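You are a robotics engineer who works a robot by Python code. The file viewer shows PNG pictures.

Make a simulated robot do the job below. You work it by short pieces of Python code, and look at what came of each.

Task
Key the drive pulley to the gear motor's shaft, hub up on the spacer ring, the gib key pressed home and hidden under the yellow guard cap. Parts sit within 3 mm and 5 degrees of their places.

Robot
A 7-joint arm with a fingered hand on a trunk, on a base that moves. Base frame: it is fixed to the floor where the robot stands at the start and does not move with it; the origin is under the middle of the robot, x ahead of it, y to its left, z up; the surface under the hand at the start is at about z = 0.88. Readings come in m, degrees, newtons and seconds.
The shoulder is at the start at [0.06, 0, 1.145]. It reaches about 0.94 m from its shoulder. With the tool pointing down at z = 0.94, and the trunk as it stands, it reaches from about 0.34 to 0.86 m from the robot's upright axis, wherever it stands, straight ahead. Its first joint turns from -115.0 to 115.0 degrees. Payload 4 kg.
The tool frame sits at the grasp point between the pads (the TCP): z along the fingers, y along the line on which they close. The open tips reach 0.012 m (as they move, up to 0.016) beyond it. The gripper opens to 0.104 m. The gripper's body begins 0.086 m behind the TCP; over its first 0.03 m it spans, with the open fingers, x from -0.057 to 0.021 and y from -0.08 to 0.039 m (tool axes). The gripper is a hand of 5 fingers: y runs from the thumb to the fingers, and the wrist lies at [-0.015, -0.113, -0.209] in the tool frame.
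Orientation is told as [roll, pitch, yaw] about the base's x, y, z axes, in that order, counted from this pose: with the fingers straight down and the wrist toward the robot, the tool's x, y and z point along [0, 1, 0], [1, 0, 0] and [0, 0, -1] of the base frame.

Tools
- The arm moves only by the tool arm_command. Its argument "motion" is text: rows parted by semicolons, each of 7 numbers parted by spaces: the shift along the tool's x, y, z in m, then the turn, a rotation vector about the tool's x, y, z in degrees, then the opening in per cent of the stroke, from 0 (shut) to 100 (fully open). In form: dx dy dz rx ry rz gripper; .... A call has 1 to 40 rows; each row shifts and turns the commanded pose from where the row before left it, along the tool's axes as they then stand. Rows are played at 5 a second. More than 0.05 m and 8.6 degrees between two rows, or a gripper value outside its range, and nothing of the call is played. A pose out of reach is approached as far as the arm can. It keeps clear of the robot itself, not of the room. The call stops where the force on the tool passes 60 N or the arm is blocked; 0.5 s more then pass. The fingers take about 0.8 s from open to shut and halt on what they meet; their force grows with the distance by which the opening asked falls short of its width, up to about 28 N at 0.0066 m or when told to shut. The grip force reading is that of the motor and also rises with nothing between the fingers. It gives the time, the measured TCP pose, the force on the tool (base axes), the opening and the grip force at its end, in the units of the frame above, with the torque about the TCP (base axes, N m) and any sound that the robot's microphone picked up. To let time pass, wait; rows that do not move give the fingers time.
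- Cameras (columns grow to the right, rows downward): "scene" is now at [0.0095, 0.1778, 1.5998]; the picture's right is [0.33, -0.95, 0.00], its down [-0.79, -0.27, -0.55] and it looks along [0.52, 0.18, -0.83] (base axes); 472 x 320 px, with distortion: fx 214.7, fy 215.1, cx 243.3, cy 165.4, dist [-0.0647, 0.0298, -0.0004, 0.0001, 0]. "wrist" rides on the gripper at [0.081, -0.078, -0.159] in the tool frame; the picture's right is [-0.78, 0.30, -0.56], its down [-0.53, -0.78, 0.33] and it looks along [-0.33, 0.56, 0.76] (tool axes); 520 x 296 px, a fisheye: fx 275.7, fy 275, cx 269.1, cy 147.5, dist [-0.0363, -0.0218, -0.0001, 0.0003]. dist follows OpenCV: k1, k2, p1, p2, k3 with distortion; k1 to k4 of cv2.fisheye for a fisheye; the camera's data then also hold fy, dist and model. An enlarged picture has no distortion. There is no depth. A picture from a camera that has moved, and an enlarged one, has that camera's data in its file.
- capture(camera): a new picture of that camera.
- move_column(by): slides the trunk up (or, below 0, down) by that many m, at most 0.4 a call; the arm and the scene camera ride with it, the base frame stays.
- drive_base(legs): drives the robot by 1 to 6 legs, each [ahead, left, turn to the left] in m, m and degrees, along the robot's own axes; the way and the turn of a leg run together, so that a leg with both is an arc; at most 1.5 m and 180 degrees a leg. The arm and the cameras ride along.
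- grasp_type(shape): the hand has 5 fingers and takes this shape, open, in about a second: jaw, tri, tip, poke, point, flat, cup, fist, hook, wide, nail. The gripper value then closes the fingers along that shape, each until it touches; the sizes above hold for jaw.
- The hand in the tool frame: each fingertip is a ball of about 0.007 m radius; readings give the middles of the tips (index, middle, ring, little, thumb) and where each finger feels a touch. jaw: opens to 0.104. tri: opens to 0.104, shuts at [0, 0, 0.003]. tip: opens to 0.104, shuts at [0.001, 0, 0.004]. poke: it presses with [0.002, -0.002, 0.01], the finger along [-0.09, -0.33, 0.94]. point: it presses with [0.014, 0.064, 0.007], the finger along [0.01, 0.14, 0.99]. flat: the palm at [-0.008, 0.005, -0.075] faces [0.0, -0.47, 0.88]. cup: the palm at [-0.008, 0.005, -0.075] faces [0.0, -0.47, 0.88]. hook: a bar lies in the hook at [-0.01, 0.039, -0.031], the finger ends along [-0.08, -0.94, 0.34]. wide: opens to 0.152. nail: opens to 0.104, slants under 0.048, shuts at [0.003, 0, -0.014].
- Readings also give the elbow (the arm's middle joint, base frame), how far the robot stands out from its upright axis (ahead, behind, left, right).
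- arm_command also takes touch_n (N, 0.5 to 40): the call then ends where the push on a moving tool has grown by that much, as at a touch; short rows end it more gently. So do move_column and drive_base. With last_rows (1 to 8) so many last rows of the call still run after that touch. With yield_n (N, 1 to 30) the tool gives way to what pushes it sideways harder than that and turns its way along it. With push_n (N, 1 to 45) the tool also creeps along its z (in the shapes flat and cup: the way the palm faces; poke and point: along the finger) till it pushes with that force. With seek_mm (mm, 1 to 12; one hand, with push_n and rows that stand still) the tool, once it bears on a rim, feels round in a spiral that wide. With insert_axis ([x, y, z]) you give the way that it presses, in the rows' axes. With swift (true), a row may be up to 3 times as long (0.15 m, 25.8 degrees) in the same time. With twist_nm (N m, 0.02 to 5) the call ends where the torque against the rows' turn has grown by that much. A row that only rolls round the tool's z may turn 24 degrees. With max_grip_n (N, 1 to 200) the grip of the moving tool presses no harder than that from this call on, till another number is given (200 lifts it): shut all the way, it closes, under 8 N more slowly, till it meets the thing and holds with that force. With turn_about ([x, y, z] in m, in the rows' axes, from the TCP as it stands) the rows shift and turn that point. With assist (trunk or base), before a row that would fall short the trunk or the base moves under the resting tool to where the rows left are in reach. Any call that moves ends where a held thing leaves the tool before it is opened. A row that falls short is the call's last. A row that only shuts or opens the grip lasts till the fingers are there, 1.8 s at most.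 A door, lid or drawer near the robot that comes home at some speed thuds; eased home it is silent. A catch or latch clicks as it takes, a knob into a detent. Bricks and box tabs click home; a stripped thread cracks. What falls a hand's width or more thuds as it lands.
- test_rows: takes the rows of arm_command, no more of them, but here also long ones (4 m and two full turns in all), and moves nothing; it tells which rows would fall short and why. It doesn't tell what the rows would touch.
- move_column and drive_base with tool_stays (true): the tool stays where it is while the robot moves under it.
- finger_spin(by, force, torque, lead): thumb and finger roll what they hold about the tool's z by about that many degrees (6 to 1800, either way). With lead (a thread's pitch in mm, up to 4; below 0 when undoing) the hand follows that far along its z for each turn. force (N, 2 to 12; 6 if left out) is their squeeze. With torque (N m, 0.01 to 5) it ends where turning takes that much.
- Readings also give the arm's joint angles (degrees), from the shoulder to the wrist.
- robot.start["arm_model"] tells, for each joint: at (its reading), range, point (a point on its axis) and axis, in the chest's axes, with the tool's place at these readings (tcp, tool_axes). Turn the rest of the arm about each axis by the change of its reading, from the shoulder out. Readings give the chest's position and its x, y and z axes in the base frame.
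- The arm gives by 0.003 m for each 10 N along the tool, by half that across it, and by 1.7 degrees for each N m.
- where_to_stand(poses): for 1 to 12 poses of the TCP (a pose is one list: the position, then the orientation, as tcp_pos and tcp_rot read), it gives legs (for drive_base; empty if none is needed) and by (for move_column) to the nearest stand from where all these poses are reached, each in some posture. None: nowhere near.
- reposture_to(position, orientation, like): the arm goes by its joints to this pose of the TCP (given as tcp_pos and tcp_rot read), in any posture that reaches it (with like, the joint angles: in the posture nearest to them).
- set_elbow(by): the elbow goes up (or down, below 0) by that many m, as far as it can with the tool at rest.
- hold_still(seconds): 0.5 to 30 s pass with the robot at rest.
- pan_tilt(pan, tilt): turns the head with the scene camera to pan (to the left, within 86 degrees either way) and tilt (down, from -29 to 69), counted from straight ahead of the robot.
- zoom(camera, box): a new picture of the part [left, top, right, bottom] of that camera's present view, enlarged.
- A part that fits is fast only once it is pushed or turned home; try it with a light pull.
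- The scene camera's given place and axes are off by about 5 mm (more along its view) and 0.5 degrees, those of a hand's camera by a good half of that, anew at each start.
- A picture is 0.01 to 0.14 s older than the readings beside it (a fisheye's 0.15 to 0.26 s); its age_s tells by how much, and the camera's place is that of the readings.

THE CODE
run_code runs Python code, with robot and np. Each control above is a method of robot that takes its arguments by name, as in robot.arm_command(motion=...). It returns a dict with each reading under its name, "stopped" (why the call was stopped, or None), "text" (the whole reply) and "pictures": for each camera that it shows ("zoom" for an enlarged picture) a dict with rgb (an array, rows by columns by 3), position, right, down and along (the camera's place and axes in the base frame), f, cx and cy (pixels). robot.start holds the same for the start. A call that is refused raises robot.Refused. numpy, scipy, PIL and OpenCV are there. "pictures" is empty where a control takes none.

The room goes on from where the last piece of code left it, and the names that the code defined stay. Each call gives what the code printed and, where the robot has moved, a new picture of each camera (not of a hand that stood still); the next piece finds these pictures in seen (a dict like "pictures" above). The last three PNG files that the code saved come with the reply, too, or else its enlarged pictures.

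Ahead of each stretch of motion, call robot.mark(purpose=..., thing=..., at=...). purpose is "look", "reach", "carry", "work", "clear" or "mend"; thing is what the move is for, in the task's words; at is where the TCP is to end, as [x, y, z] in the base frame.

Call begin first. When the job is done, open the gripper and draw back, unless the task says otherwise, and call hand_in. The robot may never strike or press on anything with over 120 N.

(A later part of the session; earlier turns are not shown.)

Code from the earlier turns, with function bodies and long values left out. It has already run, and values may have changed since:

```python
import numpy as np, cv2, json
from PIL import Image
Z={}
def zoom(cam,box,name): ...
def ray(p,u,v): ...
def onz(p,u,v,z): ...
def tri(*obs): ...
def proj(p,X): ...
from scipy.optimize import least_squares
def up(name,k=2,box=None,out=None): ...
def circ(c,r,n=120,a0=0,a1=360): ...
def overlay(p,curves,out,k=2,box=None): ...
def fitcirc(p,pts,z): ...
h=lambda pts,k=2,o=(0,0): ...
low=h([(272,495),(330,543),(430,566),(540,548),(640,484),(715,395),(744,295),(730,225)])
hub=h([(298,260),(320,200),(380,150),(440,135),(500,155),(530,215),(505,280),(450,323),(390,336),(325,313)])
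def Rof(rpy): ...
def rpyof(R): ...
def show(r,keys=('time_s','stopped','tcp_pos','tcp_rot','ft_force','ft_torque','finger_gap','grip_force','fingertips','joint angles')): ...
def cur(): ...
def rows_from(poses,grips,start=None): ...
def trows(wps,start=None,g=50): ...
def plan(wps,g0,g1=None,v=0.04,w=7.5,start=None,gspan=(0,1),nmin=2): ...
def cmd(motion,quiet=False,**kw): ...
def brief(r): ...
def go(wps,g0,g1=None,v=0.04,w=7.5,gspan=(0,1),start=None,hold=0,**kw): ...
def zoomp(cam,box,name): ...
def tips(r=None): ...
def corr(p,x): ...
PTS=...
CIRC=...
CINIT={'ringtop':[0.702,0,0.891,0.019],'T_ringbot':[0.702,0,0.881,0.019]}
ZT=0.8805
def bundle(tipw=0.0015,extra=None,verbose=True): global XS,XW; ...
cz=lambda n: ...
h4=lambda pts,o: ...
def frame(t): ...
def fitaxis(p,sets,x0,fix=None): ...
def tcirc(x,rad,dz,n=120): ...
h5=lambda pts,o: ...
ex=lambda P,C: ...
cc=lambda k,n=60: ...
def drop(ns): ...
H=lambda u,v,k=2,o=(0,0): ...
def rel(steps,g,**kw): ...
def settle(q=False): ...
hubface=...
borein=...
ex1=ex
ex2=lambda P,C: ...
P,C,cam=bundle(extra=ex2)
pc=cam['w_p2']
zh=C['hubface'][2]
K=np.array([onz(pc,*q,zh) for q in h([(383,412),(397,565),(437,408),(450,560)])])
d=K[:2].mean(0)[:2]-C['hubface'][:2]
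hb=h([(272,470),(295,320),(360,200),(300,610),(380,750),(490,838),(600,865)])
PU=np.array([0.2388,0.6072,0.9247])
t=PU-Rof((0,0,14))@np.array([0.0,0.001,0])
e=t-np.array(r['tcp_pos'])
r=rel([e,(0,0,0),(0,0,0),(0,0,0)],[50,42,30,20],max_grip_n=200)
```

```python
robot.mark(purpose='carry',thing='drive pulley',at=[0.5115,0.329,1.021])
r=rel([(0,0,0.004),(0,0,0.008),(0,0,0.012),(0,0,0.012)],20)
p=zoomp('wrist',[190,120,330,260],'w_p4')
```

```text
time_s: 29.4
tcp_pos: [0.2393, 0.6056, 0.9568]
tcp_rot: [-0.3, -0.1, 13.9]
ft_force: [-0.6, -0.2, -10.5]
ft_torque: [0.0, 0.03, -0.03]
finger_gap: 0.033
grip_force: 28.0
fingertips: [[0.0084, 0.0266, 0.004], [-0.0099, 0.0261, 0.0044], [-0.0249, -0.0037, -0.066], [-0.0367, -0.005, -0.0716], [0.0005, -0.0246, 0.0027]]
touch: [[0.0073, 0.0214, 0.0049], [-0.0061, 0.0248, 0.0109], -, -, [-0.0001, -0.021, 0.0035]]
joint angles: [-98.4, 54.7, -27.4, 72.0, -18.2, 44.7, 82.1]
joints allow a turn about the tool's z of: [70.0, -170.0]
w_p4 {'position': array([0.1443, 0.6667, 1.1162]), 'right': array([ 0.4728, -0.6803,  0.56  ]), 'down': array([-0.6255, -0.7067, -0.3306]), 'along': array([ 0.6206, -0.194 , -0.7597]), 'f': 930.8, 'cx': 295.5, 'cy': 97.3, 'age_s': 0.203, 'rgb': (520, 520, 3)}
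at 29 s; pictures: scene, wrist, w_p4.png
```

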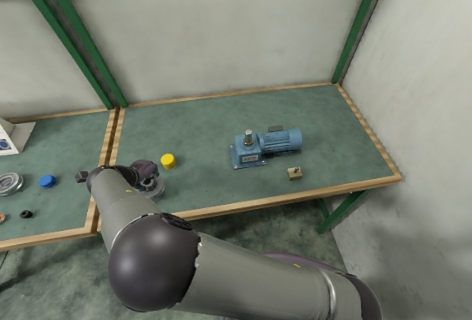

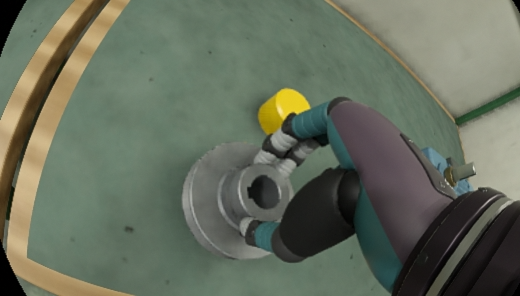

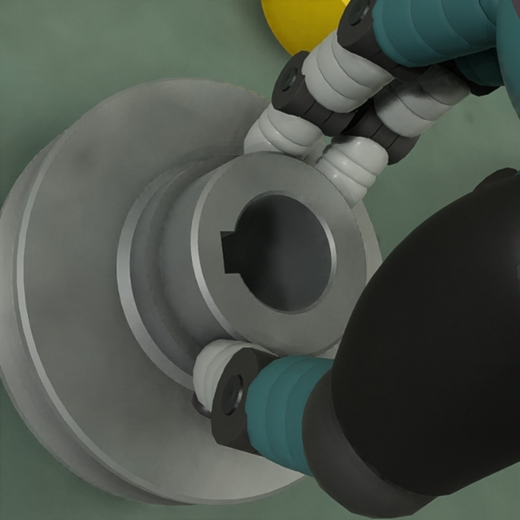

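```python
SH=np.array([0.5127,0.3296,1.0255])
t=SH-Rof((0,0,88))@np.array([-0.0005,0.0012,0])
r=go([((0.262,0.583,1.03),(0,0,20)),((0.38,0.465,1.095),(0,0,52)),((0.485,0.357,1.10),(0,0,82)),((t[0],t[1],1.081),(0,0,88))],20,v=0.03,w=6,quiet=True)
print(r['stopped'])
settle()
p=zoomp('wrist',[170,120,330,280],'w_p5')
p=zoomp('scene',[225,105,275,160],'s_p5')
p=zoomp('wrist',[228,155,298,225],'w_p6')
```

```text
rows 18
None
time_s: 34.4
tcp_pos: [0.5125, 0.3295, 1.0812]
tcp_rot: [0.3, 0.1, 88.1]
ft_force: [0.6, -0.1, -10.2]
mean force: [-0.2, -0.32, -9.55]
ft_torque: [-0.03, 0.0, -0.01]
finger_gap: 0.0324
grip_force: 28.4
fingertips: [[0.0087, 0.0261, 0.0042], [-0.0097, 0.024, 0.0035], [-0.0249, -0.0037, -0.066], [-0.0367, -0.005, -0.0716], [0.0005, -0.0246, 0.0027]]
touch: [[0.0072, 0.0214, 0.0042], [-0.008, 0.0203, 0.0031], -, -, [-0.0001, -0.0214, 0.0027]]
joint angles: [-2.8, 36.9, 33.3, 81.6, 16.9, 48.3, -70.1]
w_p5 {'position': array([0.4296, 0.2533, 1.2416]), 'right': array([0.789 , 0.2695, 0.5522]), 'down': array([ 0.5063, -0.7945, -0.3355]), 'along': array([ 0.3482,  0.5442, -0.7632]), 'f': 779.1, 'cx': 326.4, 'cy': 82.2, 'age_s': 0.193, 'rgb': (520, 520, 3)}
s_p5 {'position': array([0.0122, 0.179 , 1.5996]), 'right': array([ 0.325 , -0.9457,  0.0008]), 'down': array([-0.7901, -0.272 , -0.5493]), 'along': array([ 0.5197,  0.1779, -0.8356]), 'f': 1239.9, 'cx': 196.8, 'cy': 350.0, 'age_s': 0.038, 'rgb': (319, 472, 3)}
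w_p6 {'position': array([0.4296, 0.2533, 1.2416]), 'right': array([0.789 , 0.2695, 0.5522]), 'down': array([ 0.5063, -0.7945, -0.3355]), 'along': array([ 0.3482,  0.5442, -0.7632]), 'f': 1939.9, 'cx': 304.5, 'cy': -50.7, 'age_s': 0.193, 'rgb': (520, 520, 3)}
at 34 s; pictures: scene, wrist, w_p5.png, s_p5.png, w_p6.png
```

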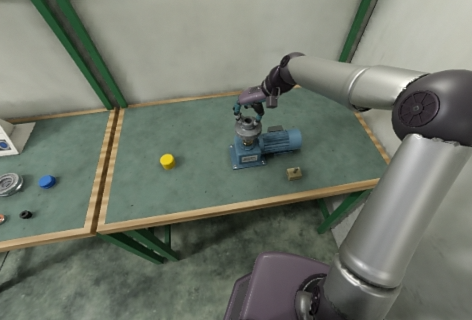

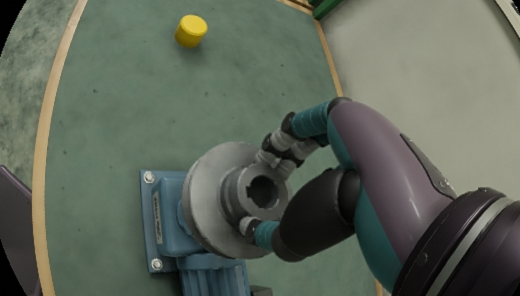

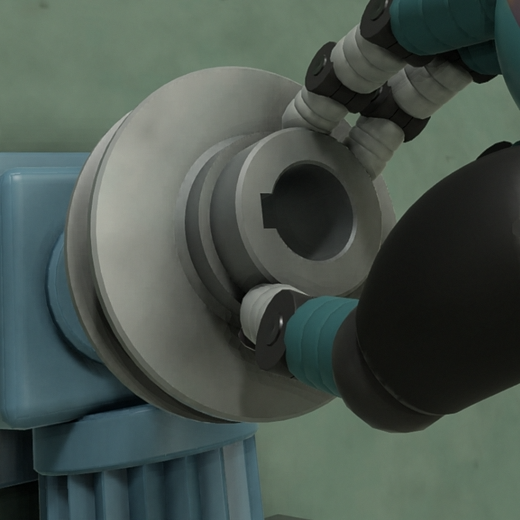

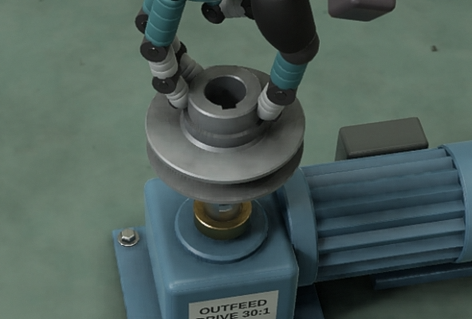

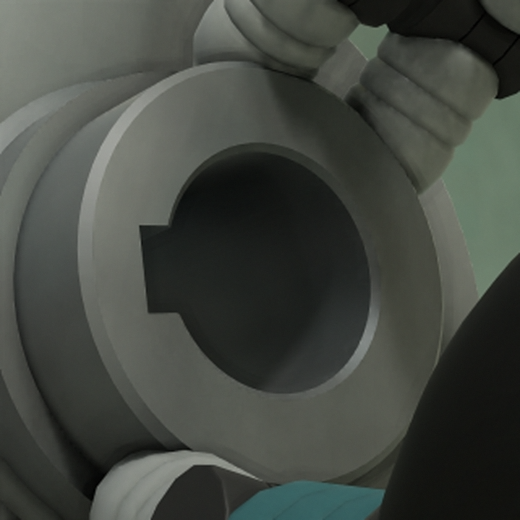

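```python
p=zoomp('wrist',[130,160,200,285],'w_base5')
p=zoomp('scene',[230,113,266,149],'s_p6')
up('w_p5',2);up('w_p6',2);up('s_p6',3,box=[80,0,400,319])
```

```text
w_base5 {'position': array([0.4296, 0.2533, 1.2416]), 'right': array([0.789 , 0.2695, 0.5522]), 'down': array([ 0.5063, -0.7945, -0.3355]), 'along': array([ 0.3482,  0.5442, -0.7632]), 'f': 893.9, 'cx': 658.2, 'cy': -41.9, 'age_s': 0.193, 'rgb': (520, 520, 3)}
s_p6 {'position': array([0.0122, 0.179 , 1.5996]), 'right': array([ 0.325 , -0.9457,  0.0008]), 'down': array([-0.7901, -0.272 , -0.5493]), 'along': array([ 0.5197,  0.1779, -0.8356]), 'f': 1895.1, 'cx': 194.4, 'cy': 463.1, 'age_s': 0.038, 'rgb': (319, 472, 3)}
at 34 s; pictures: w_p5_u.png, w_p6_u.png, s_p6_u.png
```

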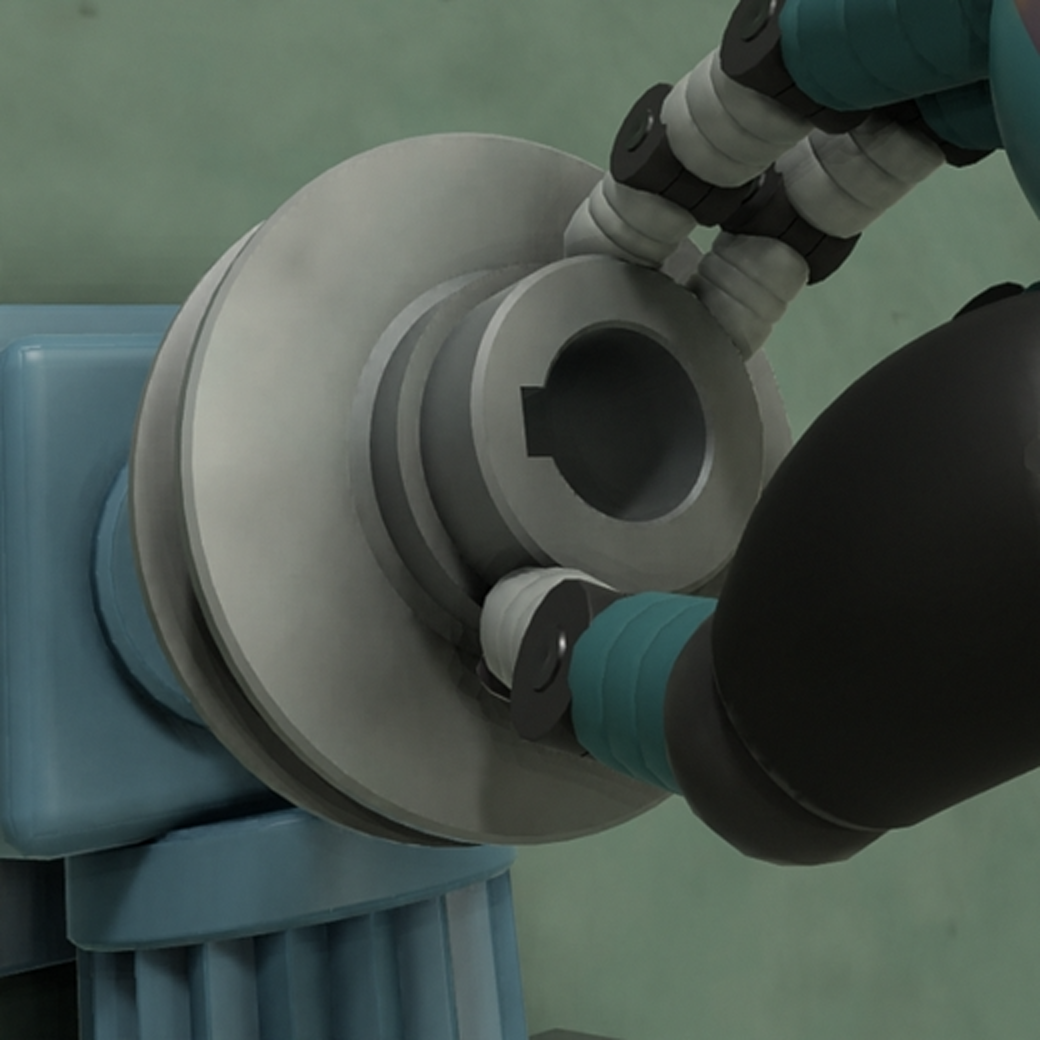

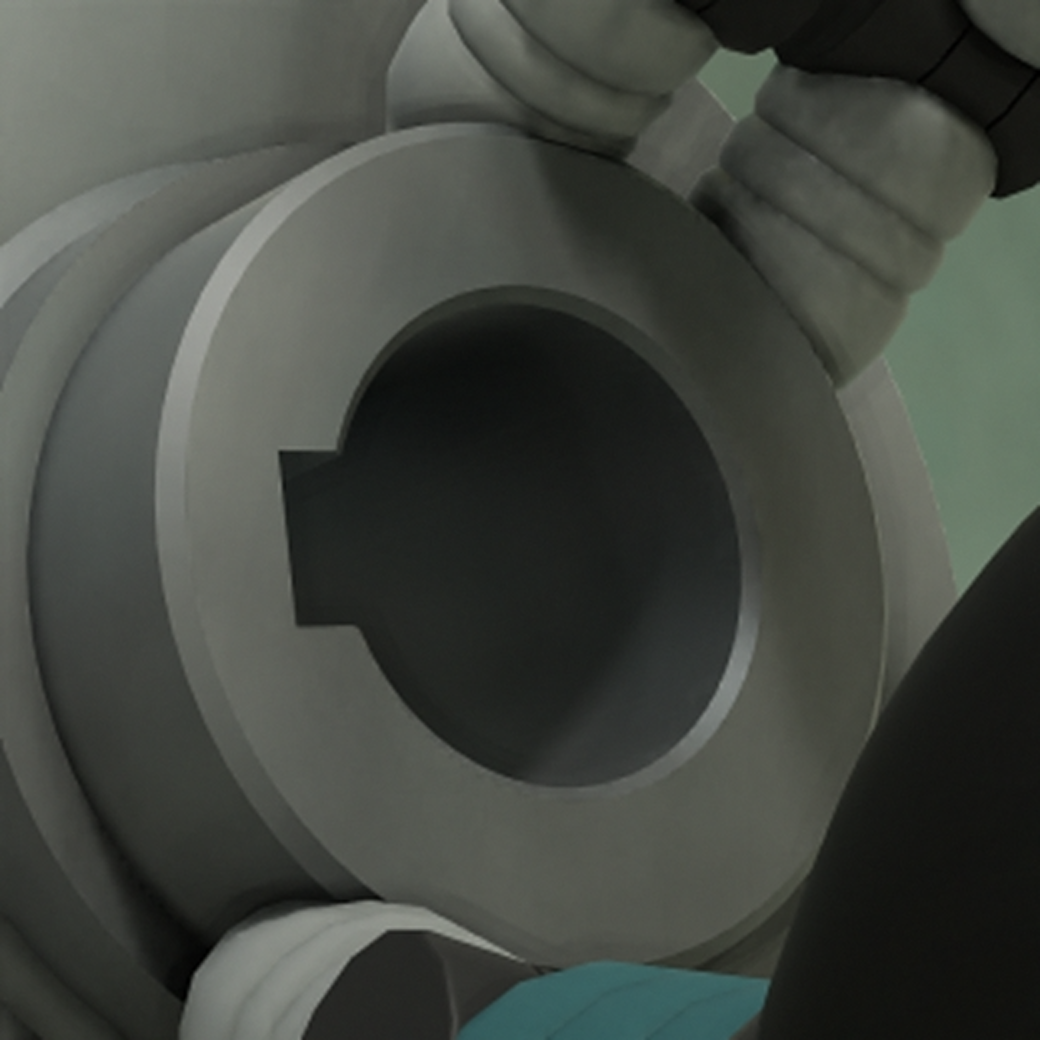

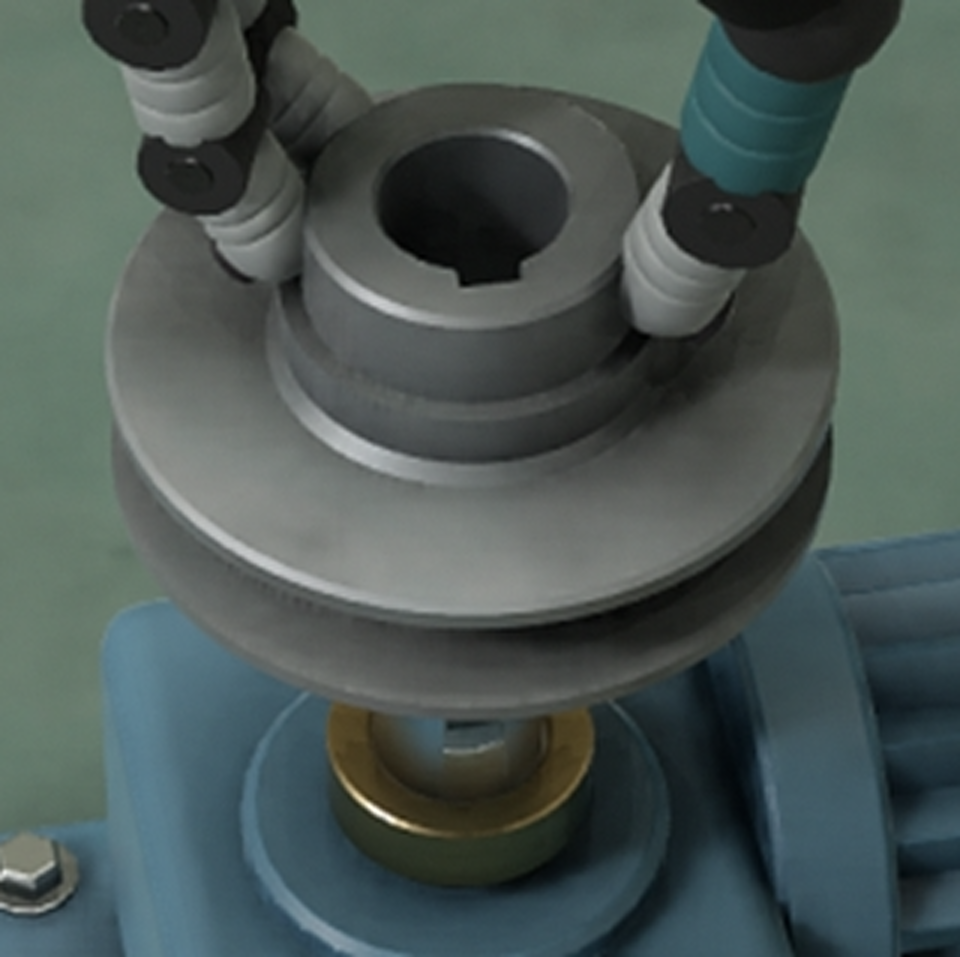

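```python
up('w_base5',2)
# calibrate flange circles on the resting pulley
pc1=cam['w_p1'];c0=C['hubface']
upw=h([(140,500),(155,400),(215,295),(425,184),(560,215),(680,320),(748,520),(160,620),(215,735),(310,825),(430,859)])
lw=CIRC['plow'][0][1]
for nm,pts in(('up',upw),('low',lw)):
    best=min(((np.linalg.norm(fitcirc(pc1,pts,z)[0][:2]-c0[:2]),z) for z in np.arange(0.875,0.93,0.0002)));print(nm,best,fitcirc(pc1,pts,best[1]))
```

```text
up (np.float64(5.59233682900012e-05), np.float64(0.8993999999999973)) (array([0.2387, 0.6072, 0.0481]), np.float64(0.0005585238180542268))
low (np.float64(0.00013179451277452924), np.float64(0.8845999999999989)) (array([0.2388, 0.6074, 0.0484]), np.float64(0.00036294550056542585))
at 34 s; pictures: w_base5_u.png
```

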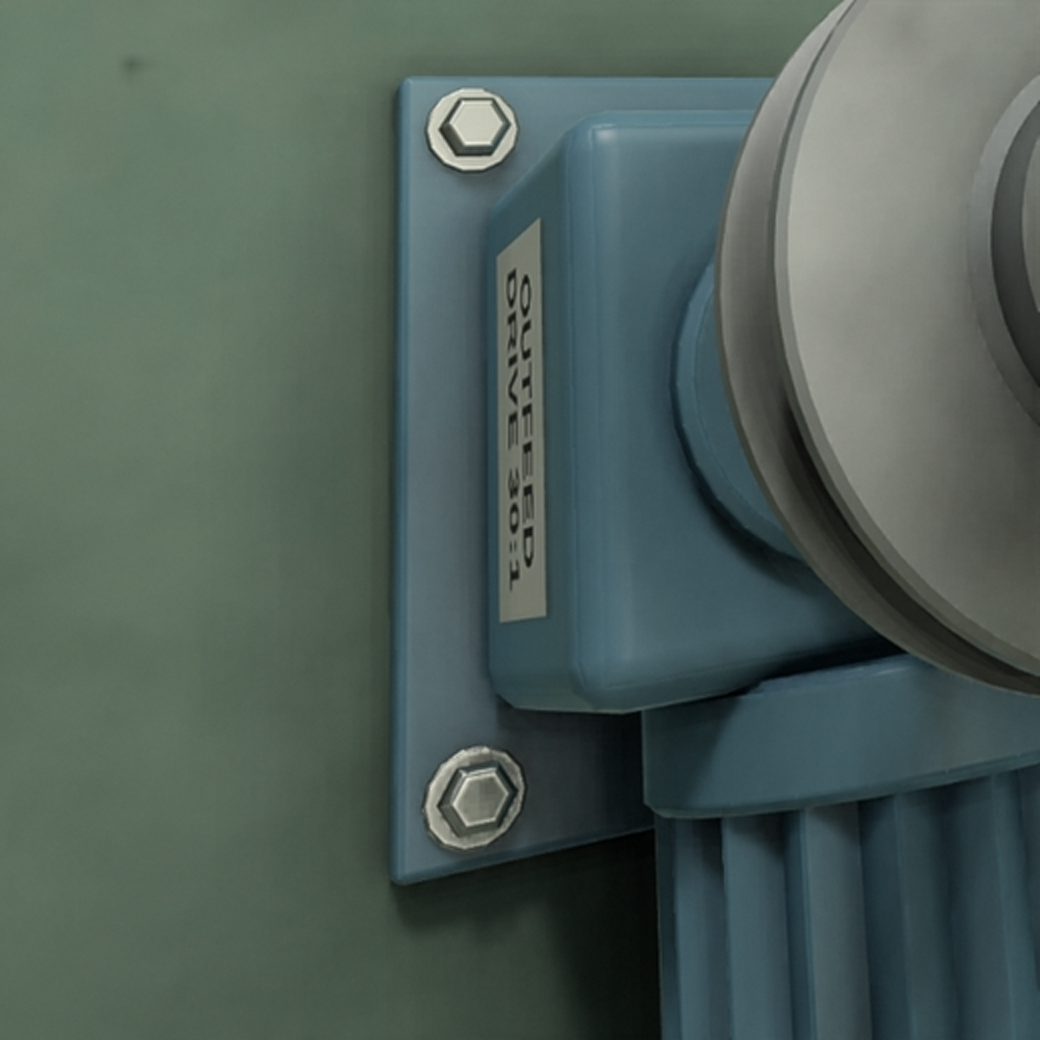

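```python
h3=lambda pts,o:h(pts,3,o)
PTS['bFL']+=[('w_base5',*H(477,123))];PTS['bFR']+=[('w_base5',*H(481,796))]
PTS['bBL']+=[('s_p6',*H(29,854,3,(80,0)))];PTS['kwbL']+=[('s_p6',*H(444,753,3,(80,0)))]
hf6=h([(185,480),(200,355),(262,235),(360,162),(470,136),(640,175),(770,290),(850,425),(884,600),(865,745),(800,865),(690,942),(450,918),(330,845),(240,725),(195,590)])
hfs=h3([(312,215),(345,275),(400,308),(470,319),(550,303),(612,262),(636,195),(612,135),(560,98),(470,85),(385,103),(330,150)],(80,0))
CIRC['hub2']=[('w_p6',hf6),('s_p6',hfs)];CINIT['hub2']=[0.5127,0.33,1.084,0.021]
CIRC['ringon']=[('s_p6',h3([(328,745),(350,795),(400,826),(460,837),(530,823),(580,785),(594,740)],(80,0))),('s_ringon',h3([(128,405),(150,470),(205,505),(275,517),(350,500),(408,458),(427,400),(405,340),(160,335)],(130,40)))];CINIT['ringon']=[0.5127,0.33,0.979,0.019]
PTS['qk1']=[('w_p6',*H(278,451)),('s_p6',*H(460,287,3,(80,0)))];PTS['qk2']=[('w_p6',*H(297,626)),('s_p6',*H(521,280,3,(80,0)))]
ex3=lambda P,C:np.r_[ex2(P,C),(C['hub2'][3]-C['hubface'][3])/0.00005,(C['ringon'][:2]-C['shaft'][:2])/0.0004,(C['ringon'][3]-C['ringtop'][3])/0.0001,(C['ringon'][2]-C['sbase'][2]-0.0115)/0.0003,(P['qk1'][2]-C['hub2'][2])/0.0003,(P['qk2'][2]-C['hub2'][2])/0.0003]
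P,C,cam=bundle(extra=ex3)
pc=cam['w_p6'];pw=cam['w_p5']
up5=h([(181,450),(195,350),(265,220),(350,157),(450,133),(560,152),(195,570),(245,690),(340,790),(440,835),(520,844),(610,828),(775,385),(791,435)])
lw5=h([(128,480),(145,385),(200,280),(145,600),(200,715),(270,787),(360,832)])
def fitmulti(sets,x0,fix=None):
    def res(x):
        F=frame(x[3:5]);r=[]
        for p,pts,rad,dz,sg in sets:
            c=x[:3]+F[:,2]*dz
            for u,v in pts:
                o,d=ray(p,u,v);X=o+d*((c-o)@F[:,2])/(d@F[:,2]);r.append((np.linalg.norm(X-c)-rad)/sg)
        if fix: r+=list(fix(x))
        return np.array(r)
    s=least_squares(res,x0,x_scale=0.001);sd=np.sqrt(np.diag(np.linalg.inv(s.jac.T@s.jac)))
    print('centre',s.x[:3],'tilt',np.degrees(s.x[3:]),'sd',sd[:3],np.degrees(sd[3:]),'maxres',np.abs(s.fun).max())
    return s.x
xp=fitmulti([(pc,hf6,C['hubface'][3],0,1e-4),(pw,up5,0.0481,-0.0253,3e-4),(pw,lw5,0.0484,-0.0401,3e-4)],[0.5127,0.33,1.084,0,0])
F=frame(xp[3:]);print('bottom',xp[:3]-F[:,2]*0.044,'shaft',C['shaft'])
d=(P['qk1']+P['qk2'])/2-C['hub2'][:3];print('keyway',np.degrees(np.arctan2(d[1],d[0]))%360)
ups=h3([(106,360),(135,470),(230,565),(340,612),(470,628),(620,605),(750,530),(825,430),(839,355),(820,265),(135,250)],(80,0))
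lws=h3([(112,450),(150,570),(240,660),(350,703),(470,719),(600,700),(730,640),(810,540)],(80,0))
xp2=fitmulti([(pc,hf6,C['hubface'][3],0,1e-4),(pw,up5,0.0481,-0.0253,3e-4),(pw,lw5,0.0484,-0.0401,3e-4),(cam['s_p6'],hfs,C['hubface'][3],0,4e-4),(cam['s_p6'],ups,0.0481,-0.026,6e-4),(cam['s_p6'],lws,0.0481,-0.043,6e-4)],xp)
F=frame(xp2[3:]);print('bottom',xp2[:3]-F[:,2]*0.044)
overlay(pw,[tcirc(xp,0.021,0),tcirc(xp,0.0481,-0.0253),tcirc(xp,0.0484,-0.0401)],'ov.png')
```

```text
cost 54.94851638317003 428 3.0693054880478026
wrist [ 0.0003  0.0006 -0.0025] [-0.3115  0.126   0.0423] sd [0.0007 0.0007 0.0007] [0.1016 0.0991 0.0982]
scene [-0.0016  0.0021 -0.0017] [0.2176 0.2491 0.3196]
shaft_top [0.5108 0.3302 1.0259] [0.0007 0.0005 0.001 ]
kwL [0.5014 0.3295 1.0267] [0.0009 0.0007 0.0015]
kwR [0.5055 0.3224 1.0263] [0.001  0.0007 0.0015]
bFL [0.4432 0.3579 0.891 ] [0.0007 0.0006 0.0018]
bBL [0.5317 0.407  0.8968] [0.001  0.0007 0.0017]
keytop [0.4789 0.1295 0.9363] [0.0007 0.0006 0.0012]
b1 [0.4844 0.16   0.906 ] [0.0007 0.0005 0.0013]
b2 [0.45   0.1411 0.9049] [0.0006 0.0006 0.0012]
b3 [0.4729 0.0993 0.9055] [0.0007 0.0006 0.0012]
b4 [0.5076 0.1184 0.9056] [0.0008 0.0006 0.0013]
T_b5 [0.4503 0.1408 0.8805] [0.0006 0.0005 0.0005]
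T_spot [ 0.6551 -0.008   0.8806] [0.0006 0.0007 0.0005]
bFR [0.4981 0.258  0.8923] [0.0007 0.0005 0.0017]
kwbL [0.4986 0.3284 0.9895] [0.0007 0.0005 0.001 ]
pk1 [0.2293 0.6213 0.9255] [0.0007 0.0007 0.0011]
pk2 [0.2233 0.6153 0.9255] [0.0007 0.0007 0.0011]
qk1 [0.4967 0.3273 1.0819] [0.0007 0.0006 0.0011]
qk2 [0.5007 0.3199 1.0818] [0.0007 0.0005 0.0011]
ringtop [ 0.6992 -0.0003  0.8919  0.019 ] [0.0006 0.0006 0.0005 0.0001]
T_ringbot [ 0.6993 -0.0002  0.881   0.019 ] [0.0006 0.0006 0.0005 0.0001]
shaft [0.5107 0.3301 1.0241 0.0119] [0.0007 0.0005 0.0009 0.0001]
sbase [0.5107 0.3302 0.968  0.0119] [0.0007 0.0005 0.0011 0.0001]
r2top [0.5133 0.3325 1.0505 0.019 ] [0.0008 0.0006 0.0009 0.0001]
r2bot [0.5133 0.3326 1.0396 0.019 ] [0.0008 0.0006 0.0009 0.0002]
hubface [0.237  0.6076 0.9255 0.0209] [0.0007 0.0007 0.0011 0.0001]
plow [0.237  0.6076 0.8825 0.0477] [0.0007 0.0007 0.0009 0.0004]
hub2 [0.5123 0.3307 1.0819 0.0209] [0.0007 0.0005 0.0011 0.0001]
ringon [0.5107 0.33   0.9794 0.019 ] [0.0008 0.0006 0.0011 0.0001]
Traceback (most recent call last):
  File "code33", line 12, in <module>
    pc=cam['w_p6'];pw=cam['w_p5']
                      ~~~^^^^^^^^
KeyError: 'w_p5'
at 34 s; pictures: none, as the robot has not moved
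```

```python
def like(n,m):
    q=dict(Z[n])
    for k in('position','right','down','along'): q[k]=cam[m][k]
    return q
pc=cam['w_p6'];pw=like('w_p5','w_p6')
up5=h([(181,450),(195,350),(265,220),(350,157),(450,133),(560,152),(195,570),(245,690),(340,790),(440,835),(520,844),(610,828),(775,385),(791,435)])
lw5=h([(128,480),(145,385),(200,280),(145,600),(200,715),(270,787),(360,832)])
def fitmulti(sets,x0,fix=None):
    def res(x):
        F=frame(x[3:5]);r=[]
        for p,pts,rad,dz,sg in sets:
            c=x[:3]+F[:,2]*dz
            for u,v in pts:
                o,d=ray(p,u,v);X=o+d*((c-o)@F[:,2])/(d@F[:,2]);r.append((np.linalg.norm(X-c)-rad)/sg)
        if fix: r+=list(fix(x))
        return np.array(r)
    s=least_squares(res,x0,x_scale=0.001);sd=np.sqrt(np.diag(np.linalg.inv(s.jac.T@s.jac)))
    print('centre',s.x[:3],'tilt',np.degrees(s.x[3:]),'sd',sd[:3],np.degrees(sd[3:]),'maxres',np.abs(s.fun).max())
    return s.x
xp=fitmulti([(pc,hf6,C['hubface'][3],0,1e-4),(pw,up5,0.0479,-0.0252,3e-4),(pw,lw5,0.0482,-0.040,3e-4)],[0.5127,0.33,1.084,0,0])
F=frame(xp[3:]);print('bottom',xp[:3]-F[:,2]*0.044,'shaft',C['shaft'])
d=(P['qk1']+P['qk2'])/2-C['hub2'][:3];print('keyway',np.degrees(np.arctan2(d[1],d[0]))%360)
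ups=h3([(106,360),(135,470),(230,565),(340,612),(470,628),(620,605),(750,530),(825,430),(839,355),(820,265),(135,250)],(80,0))
lws=h3([(112,450),(150,570),(240,660),(350,703),(470,719),(600,700),(730,640),(810,540)],(80,0))
xp2=fitmulti([(pc,hf6,C['hubface'][3],0,1e-4),(pw,up5,0.0479,-0.0252,3e-4),(pw,lw5,0.0482,-0.040,3e-4),(cam['s_p6'],hfs,C['hubface'][3],0,4e-4),(cam['s_p6'],ups,0.048,-0.026,6e-4),(cam['s_p6'],lws,0.048,-0.043,6e-4)],xp)
F=frame(xp2[3:]);print('bottom',xp2[:3]-F[:,2]*0.044)
overlay(pw,[tcirc(xp,0.021,0),tcirc(xp,0.0479,-0.0252),tcirc(xp,0.0482,-0.040)],'ov.png')
overlay(cam['s_p6'],[tcirc(xp,0.021,0),tcirc(xp,0.048,-0.026),tcirc(xp,0.048,-0.043),cc('ringon')],'ov2.png',k=3,box=[80,0,400,319])
```

```text
centre [0.5111 0.3297 1.0843] tilt [-2.2477  0.6067] sd [0.0001 0.0001 0.0002] [0.1398 0.1348] maxres 5.550580683584688
bottom [0.5106 0.3279 1.0403] shaft [0.5107 0.3301 1.0241 0.0119]
keyway 207.559843342583
centre [0.5114 0.33   1.0835] tilt [-1.9956  0.4016] sd [0.0001 0.0001 0.0001] [0.1295 0.1262] maxres 5.134442268905012
bottom [0.511  0.3285 1.0395]
at 34 s; pictures: ov.png, ov2.png
```

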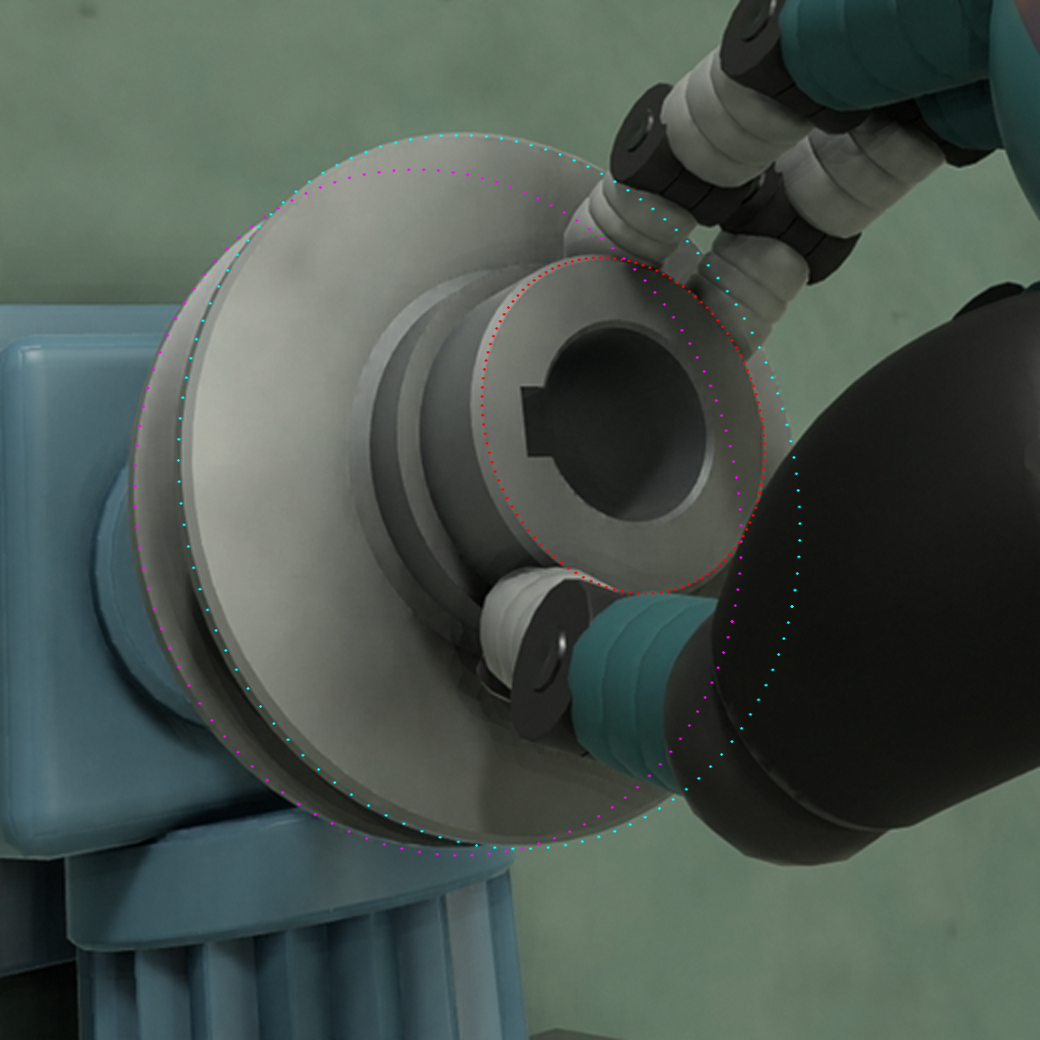

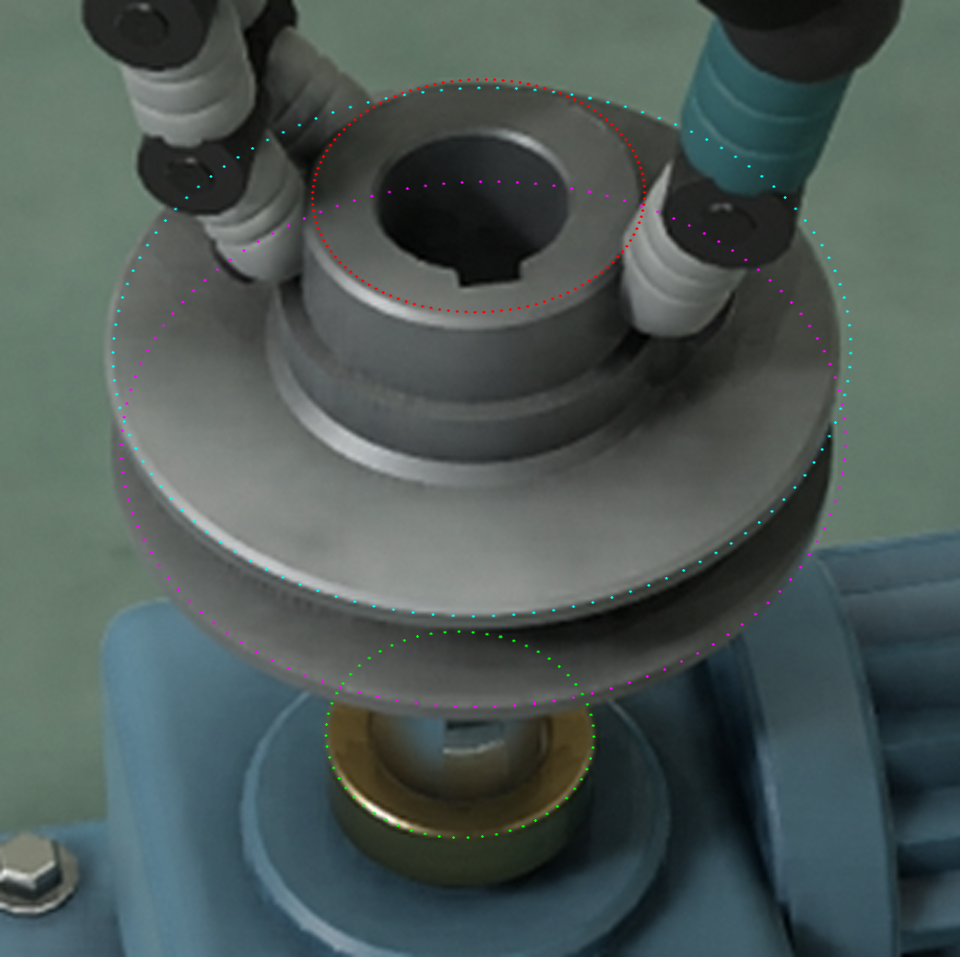

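```python
from scipy.ndimage import map_coordinates, gaussian_filter
p=zoomp('wrist',[190,120,330,260],'w_p7')
def snap(p,pts3,win=4,sign=0,sig=0.8,minmag=2.0):
    g=gaussian_filter(p['rgb'].astype(float),(sig,sig,0))
    uv=proj(p,pts3);t=np.gradient(uv,axis=0);n=np.c_[t[:,1],-t[:,0]];n/=np.linalg.norm(n,axis=1)[:,None]
    s=np.arange(-win,win+0.01,0.1);out=[]
    for q,nn in zip(uv,n):
        if not(win<q[0]<g.shape[1]-win and win<q[1]<g.shape[0]-win): continue
        L=q+s[:,None]*nn
        v=np.stack([map_coordinates(g[...,c],[L[:,1],L[:,0]],order=3 if False else 1) for c in range(3)],1)
        d=(v[10:]-v[:-10]);m=np.linalg.norm(d,axis=1) if sign==0 else sign*d.sum(1)/1.73
        i=np.argmax(m)
        if m[i]>minmag and 0<i<len(m)-1: out.append(q+s[i+5]*nn)
    return out
a=Z['w_p3']['rgb'];b=Z['w_p7']['rgb']
ga=cv2.cvtColor(a,cv2.COLOR_RGB2GRAY);gb=cv2.cvtColor(b,cv2.COLOR_RGB2GRAY)
ea=cv2.Canny(cv2.resize(ga,None,fx=2,fy=2,interpolation=cv2.INTER_CUBIC),15,40)
im=cv2.resize(b,None,fx=2,fy=2,interpolation=cv2.INTER_CUBIC);im[ea>0]=(255,0,0)
Image.fromarray(im).save('ov.png')
```

```text
w_p7 {'position': array([0.4296, 0.2533, 1.2416]), 'right': array([0.789 , 0.2695, 0.5522]), 'down': array([ 0.5063, -0.7945, -0.3355]), 'along': array([ 0.3482,  0.5442, -0.7632]), 'f': 930.8, 'cx': 295.5, 'cy': 97.3, 'age_s': 0.193, 'rgb': (520, 520, 3)}
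at 34 s; pictures: w_p7.png, ov.png
```

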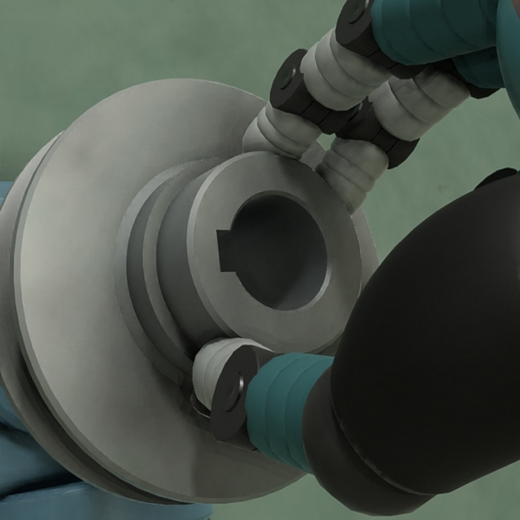

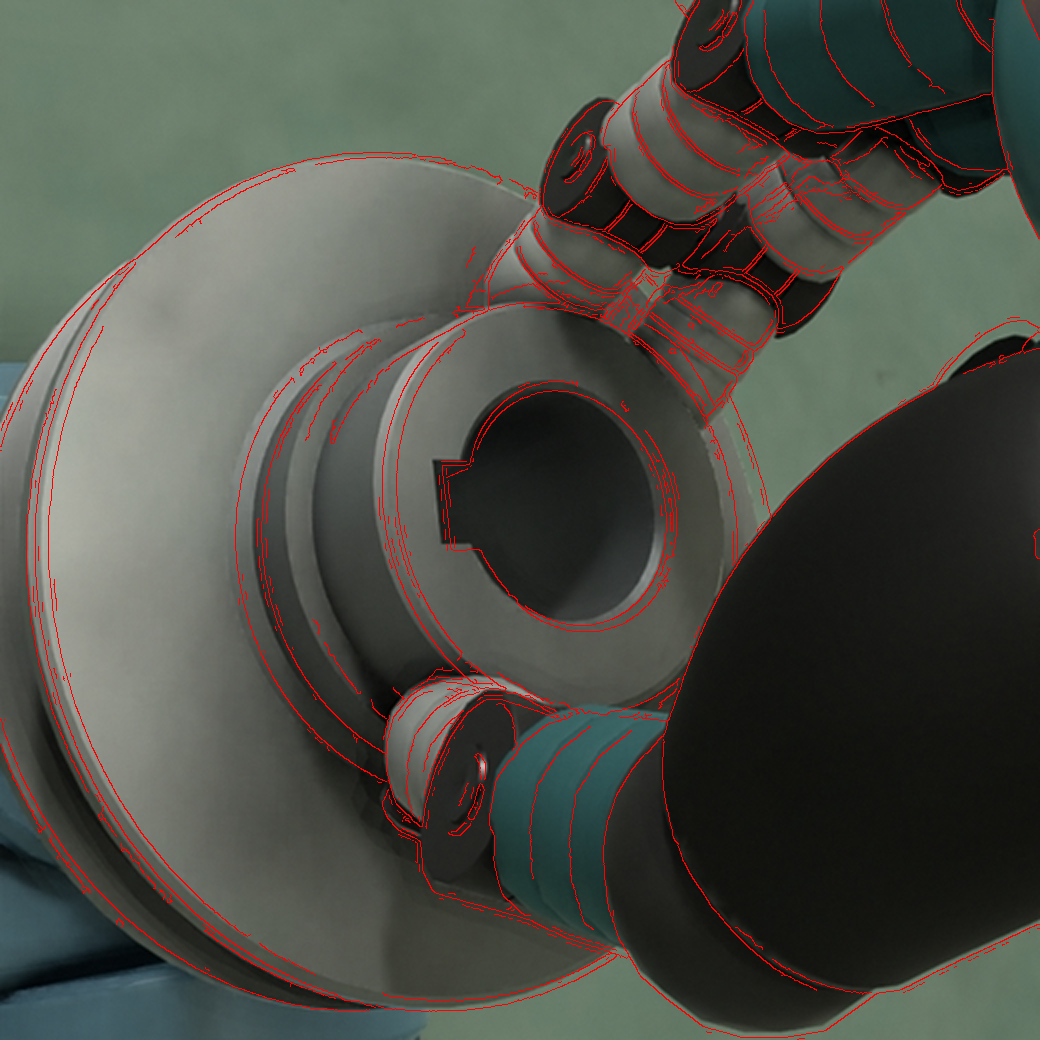

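```python
def arc(x,rad,dz,a0,a1,n=25): return x[:3]+circ([0,0,dz],rad,n,a0,a1)@frame(x[3:5]).T
def fitp(p,x0,yaw,dims,free=False,win=3,it=3,out=None):
    x=np.array(x0,float);dm=np.array(dims,float)
    for _ in range(it):
        a=yaw
        spec=[(0,0,(a+60,a+150)),(0,0,(a-100,a-35)),(1,1,(a+5,a+45)),(1,1,(a+150,a+210)),(2,2,(a+60,a+170)),(3,3,(a-130,a+60)),(4,4,(a+60,a+160))]
        R=[dm[0],dm[1],dm[2],dm[3],dm[4]];Hh=[0,dm[5],dm[6],dm[7],dm[8]]
        obs=[(i,snap(p,arc(x,R[i],Hh[j],*rg),win)) for i,j,rg in spec]
        def res(y):
            xx=y[:5];d2=y[5:] if free else dm
            R=d2[:5];Hh=[0,*d2[5:]];F=frame(xx[3:5]);r=[]
            for i,pts in obs:
                c=xx[:3]+F[:,2]*Hh[i]
                for u,v in pts:
                    o,d=ray(p,u,v);X=o+d*((c-o)@F[:,2])/(d@F[:,2]);r.append((np.linalg.norm(X-c)-R[i])/1e-4)
            if free: r+=[xx[3]/1e-3,xx[4]/1e-3,(d2[0]-0.021)/1e-5]+list((d2-dims)/0.001)
            return np.array(r)
        s=least_squares(res,np.r_[x,dm] if free else x,x_scale=0.001,loss='soft_l1')
        x=s.x[:5]
        if free: dm=s.x[5:]
        win=2
    print(x[:3],np.degrees(x[3:]),dm,'rms',np.sqrt(np.mean(s.fun**2)))
    if out:
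        im=cv2.resize(p['rgb'],None,fx=2,fy=2,interpolation=cv2.INTER_CUBIC)
        for i,pts in obs:
            for u,v in pts: cv2.circle(im,(int(2*u+1),int(2*v+1)),1,[(255,0,0),(0,255,0),(0,0,255),(255,255,0),(255,0,255)][i],-1)
        Image.fromarray(im).save(out)
    return x,dm
dims=np.array([0.021,0.048,0.048-0.001,0.0122,0.025,-0.025,-0.024,-0.0008,-0.0205])
x3,dm=fitp(cz('w_p3'),[0.237,0.608,0.9252,0,0],14,dims,free=True,win=6,out='ov.png')
x7,_=fitp(like('w_p7','w_p6'),[0.5118,0.3303,1.083,-0.025,0.005],88,dm,win=5,out='ov2.png')
print('bottom',x7[:3]-frame(x7[3:])[:,2]*0.044)
```

```text
[0.2332 0.6106 0.9313] [-0.0028  0.0355] [ 0.021   0.0457  0.0457  0.0116  0.0238 -0.023  -0.0228  0.0002 -0.02  ] rms 0.9222507688313926
[0.5111 0.3293 1.0844] [-0.4055  2.1585] [ 0.021   0.0457  0.0457  0.0116  0.0238 -0.023  -0.0228  0.0002 -0.02  ] rms 1.429127338060764
bottom [0.5094 0.329  1.0405]
at 34 s; pictures: ov.png, ov2.png
```

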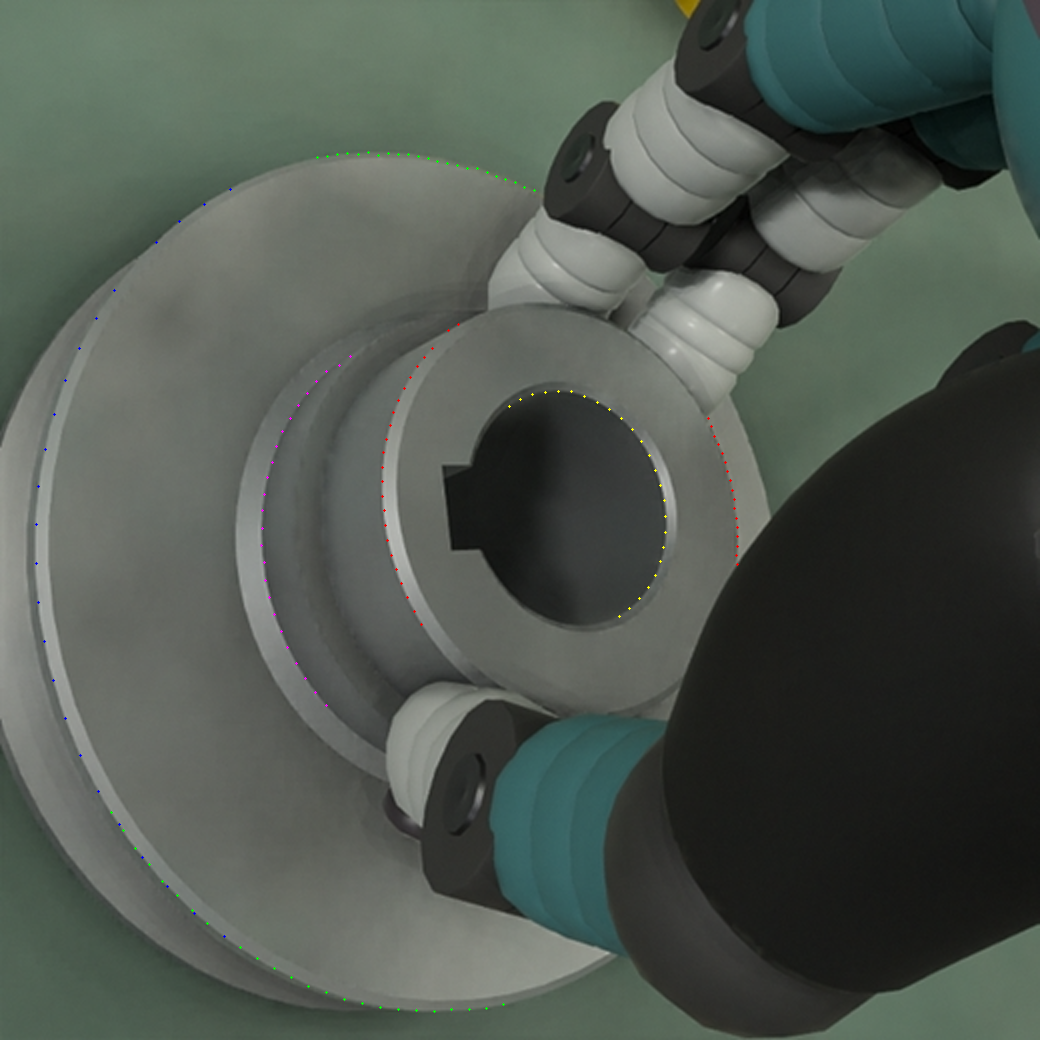

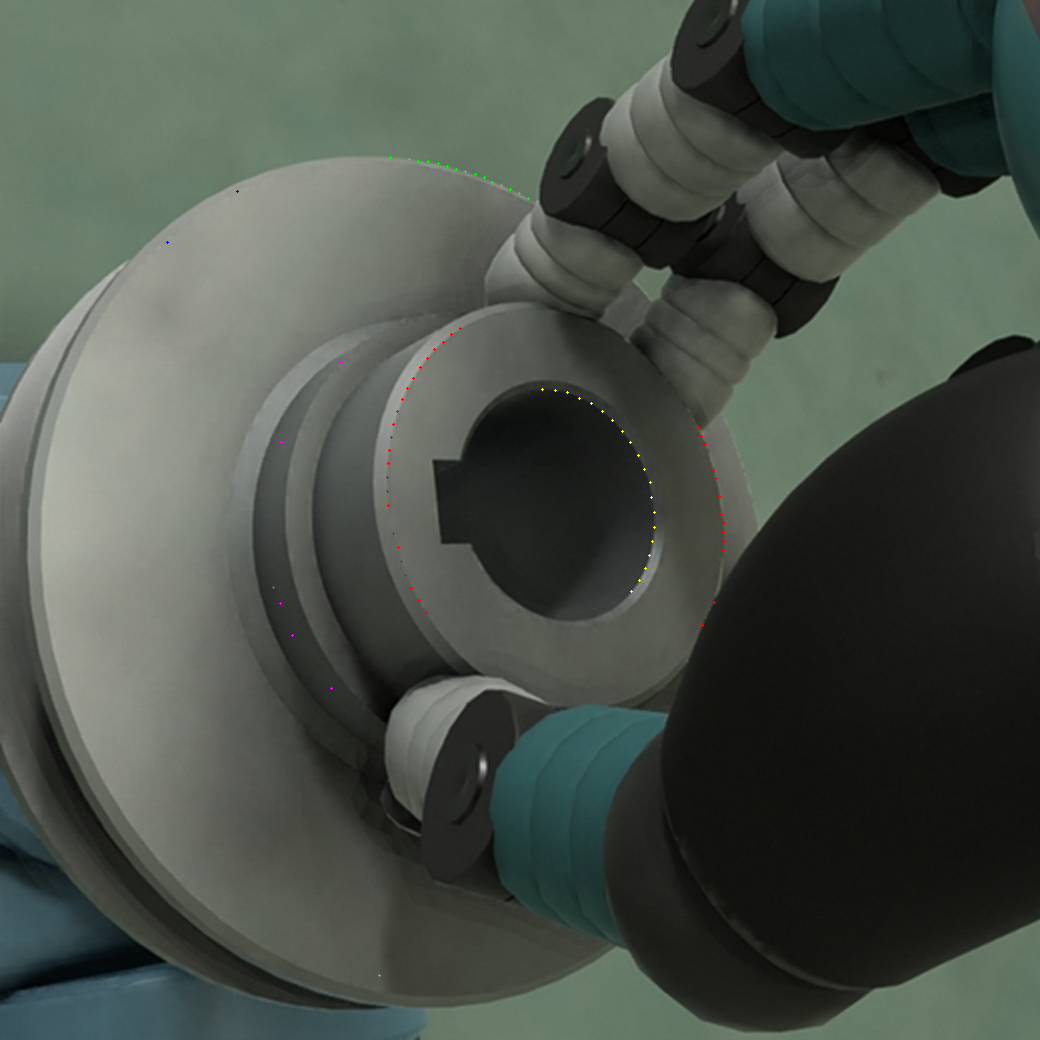

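```python
def fitp(p,x0,yaw,dims,free=False,win=3,it=3,out=None):
    x=np.array(x0,float);dm=np.array(dims,float)
    for _ in range(it):
        a=yaw
        spec=[(0,(a+60,a+150)),(0,(a-80,a-35)),(1,(a+5,a+45)),(1,(a+180,a+215)),(2,(a+60,a+160)),(3,(a-110,a+40)),(4,(a+70,a+150))]
        R=dm[:5];Hh=[-0.001,*dm[5:]]
        obs=[(i,snap(p,arc(x,R[i],Hh[i],*rg),win)) for i,rg in spec]
        def res(y):
            xx=y[:5];d2=y[5:] if free else dm
            R=d2[:5];Hh=[-0.001,*d2[5:]];F=frame(xx[3:5]);r=[]
            for i,pts in obs:
                c=xx[:3]+F[:,2]*Hh[i]
                for u,v in pts:
                    o,d=ray(p,u,v);X=o+d*((c-o)@F[:,2])/(d@F[:,2]);r.append((np.linalg.norm(X-c)-R[i])/1e-4)
            if free: r+=[xx[3]/1e-3,xx[4]/1e-3,(d2[0]-0.022)/1e-5]+list((d2-dims)/0.001)
            return np.array(r)
        s=least_squares(res,np.r_[x,dm] if free else x,x_scale=0.001,loss='soft_l1')
        x=s.x[:5]
        if free: dm=s.x[5:]
        win=2.5
    print(x[:3],np.degrees(x[3:]),dm,'rms',np.sqrt(np.mean(s.fun**2)))
    if out:
        im=cv2.resize(p['rgb'],None,fx=2,fy=2,interpolation=cv2.INTER_CUBIC)
        for i,pts in obs:
            for u,v in pts: cv2.circle(im,(int(2*u+1),int(2*v+1)),1,[(255,0,0),(0,255,0),(0,0,255),(255,255,0),(255,0,255)][i],-1)
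        Image.fromarray(im).save(out)
    return x,dm
dims=np.r_[dm[:5]*22/21,dm[5:]*22/21-0.001]
p3=cz('w_p3');x30=x3.copy();x30[:3]=p3['position']+(x3[:3]-p3['position'])*22/21+[0,0,0.001]
x3b,dm2=fitp(p3,x30,14,dims,free=True,win=3)
# start from the bench pose carried along with the camera
p7=like('w_p7','w_p6');A=lambda p:np.array([p['right'],p['down'],p['along']]).T
xi=np.r_[p7['position']+A(p7)@(A(p3).T@(x3b[:3]-p3['position'])+[-0.001,-0.0003,0.0005]),-0.02,0.0]
x7,_=fitp(p7,xi,88,dm2,win=4,out='ov2.png')
print('bottom',x7[:3]-frame(x7[3:])[:,2]*0.044)
```

```text
[0.2377 0.6079 0.9252] [0.0043 0.0064] [ 0.022   0.0479  0.0479  0.0122  0.025  -0.0252 -0.0249 -0.0008 -0.0218] rms 0.927755102242255
[0.5116 0.3298 1.0835] [-1.2336  1.1205] [ 0.022   0.0479  0.0479  0.0122  0.025  -0.0252 -0.0249 -0.0008 -0.0218] rms 1.3759208753438141
bottom [0.5107 0.3288 1.0395]
at 34 s; pictures: ov2.png
```

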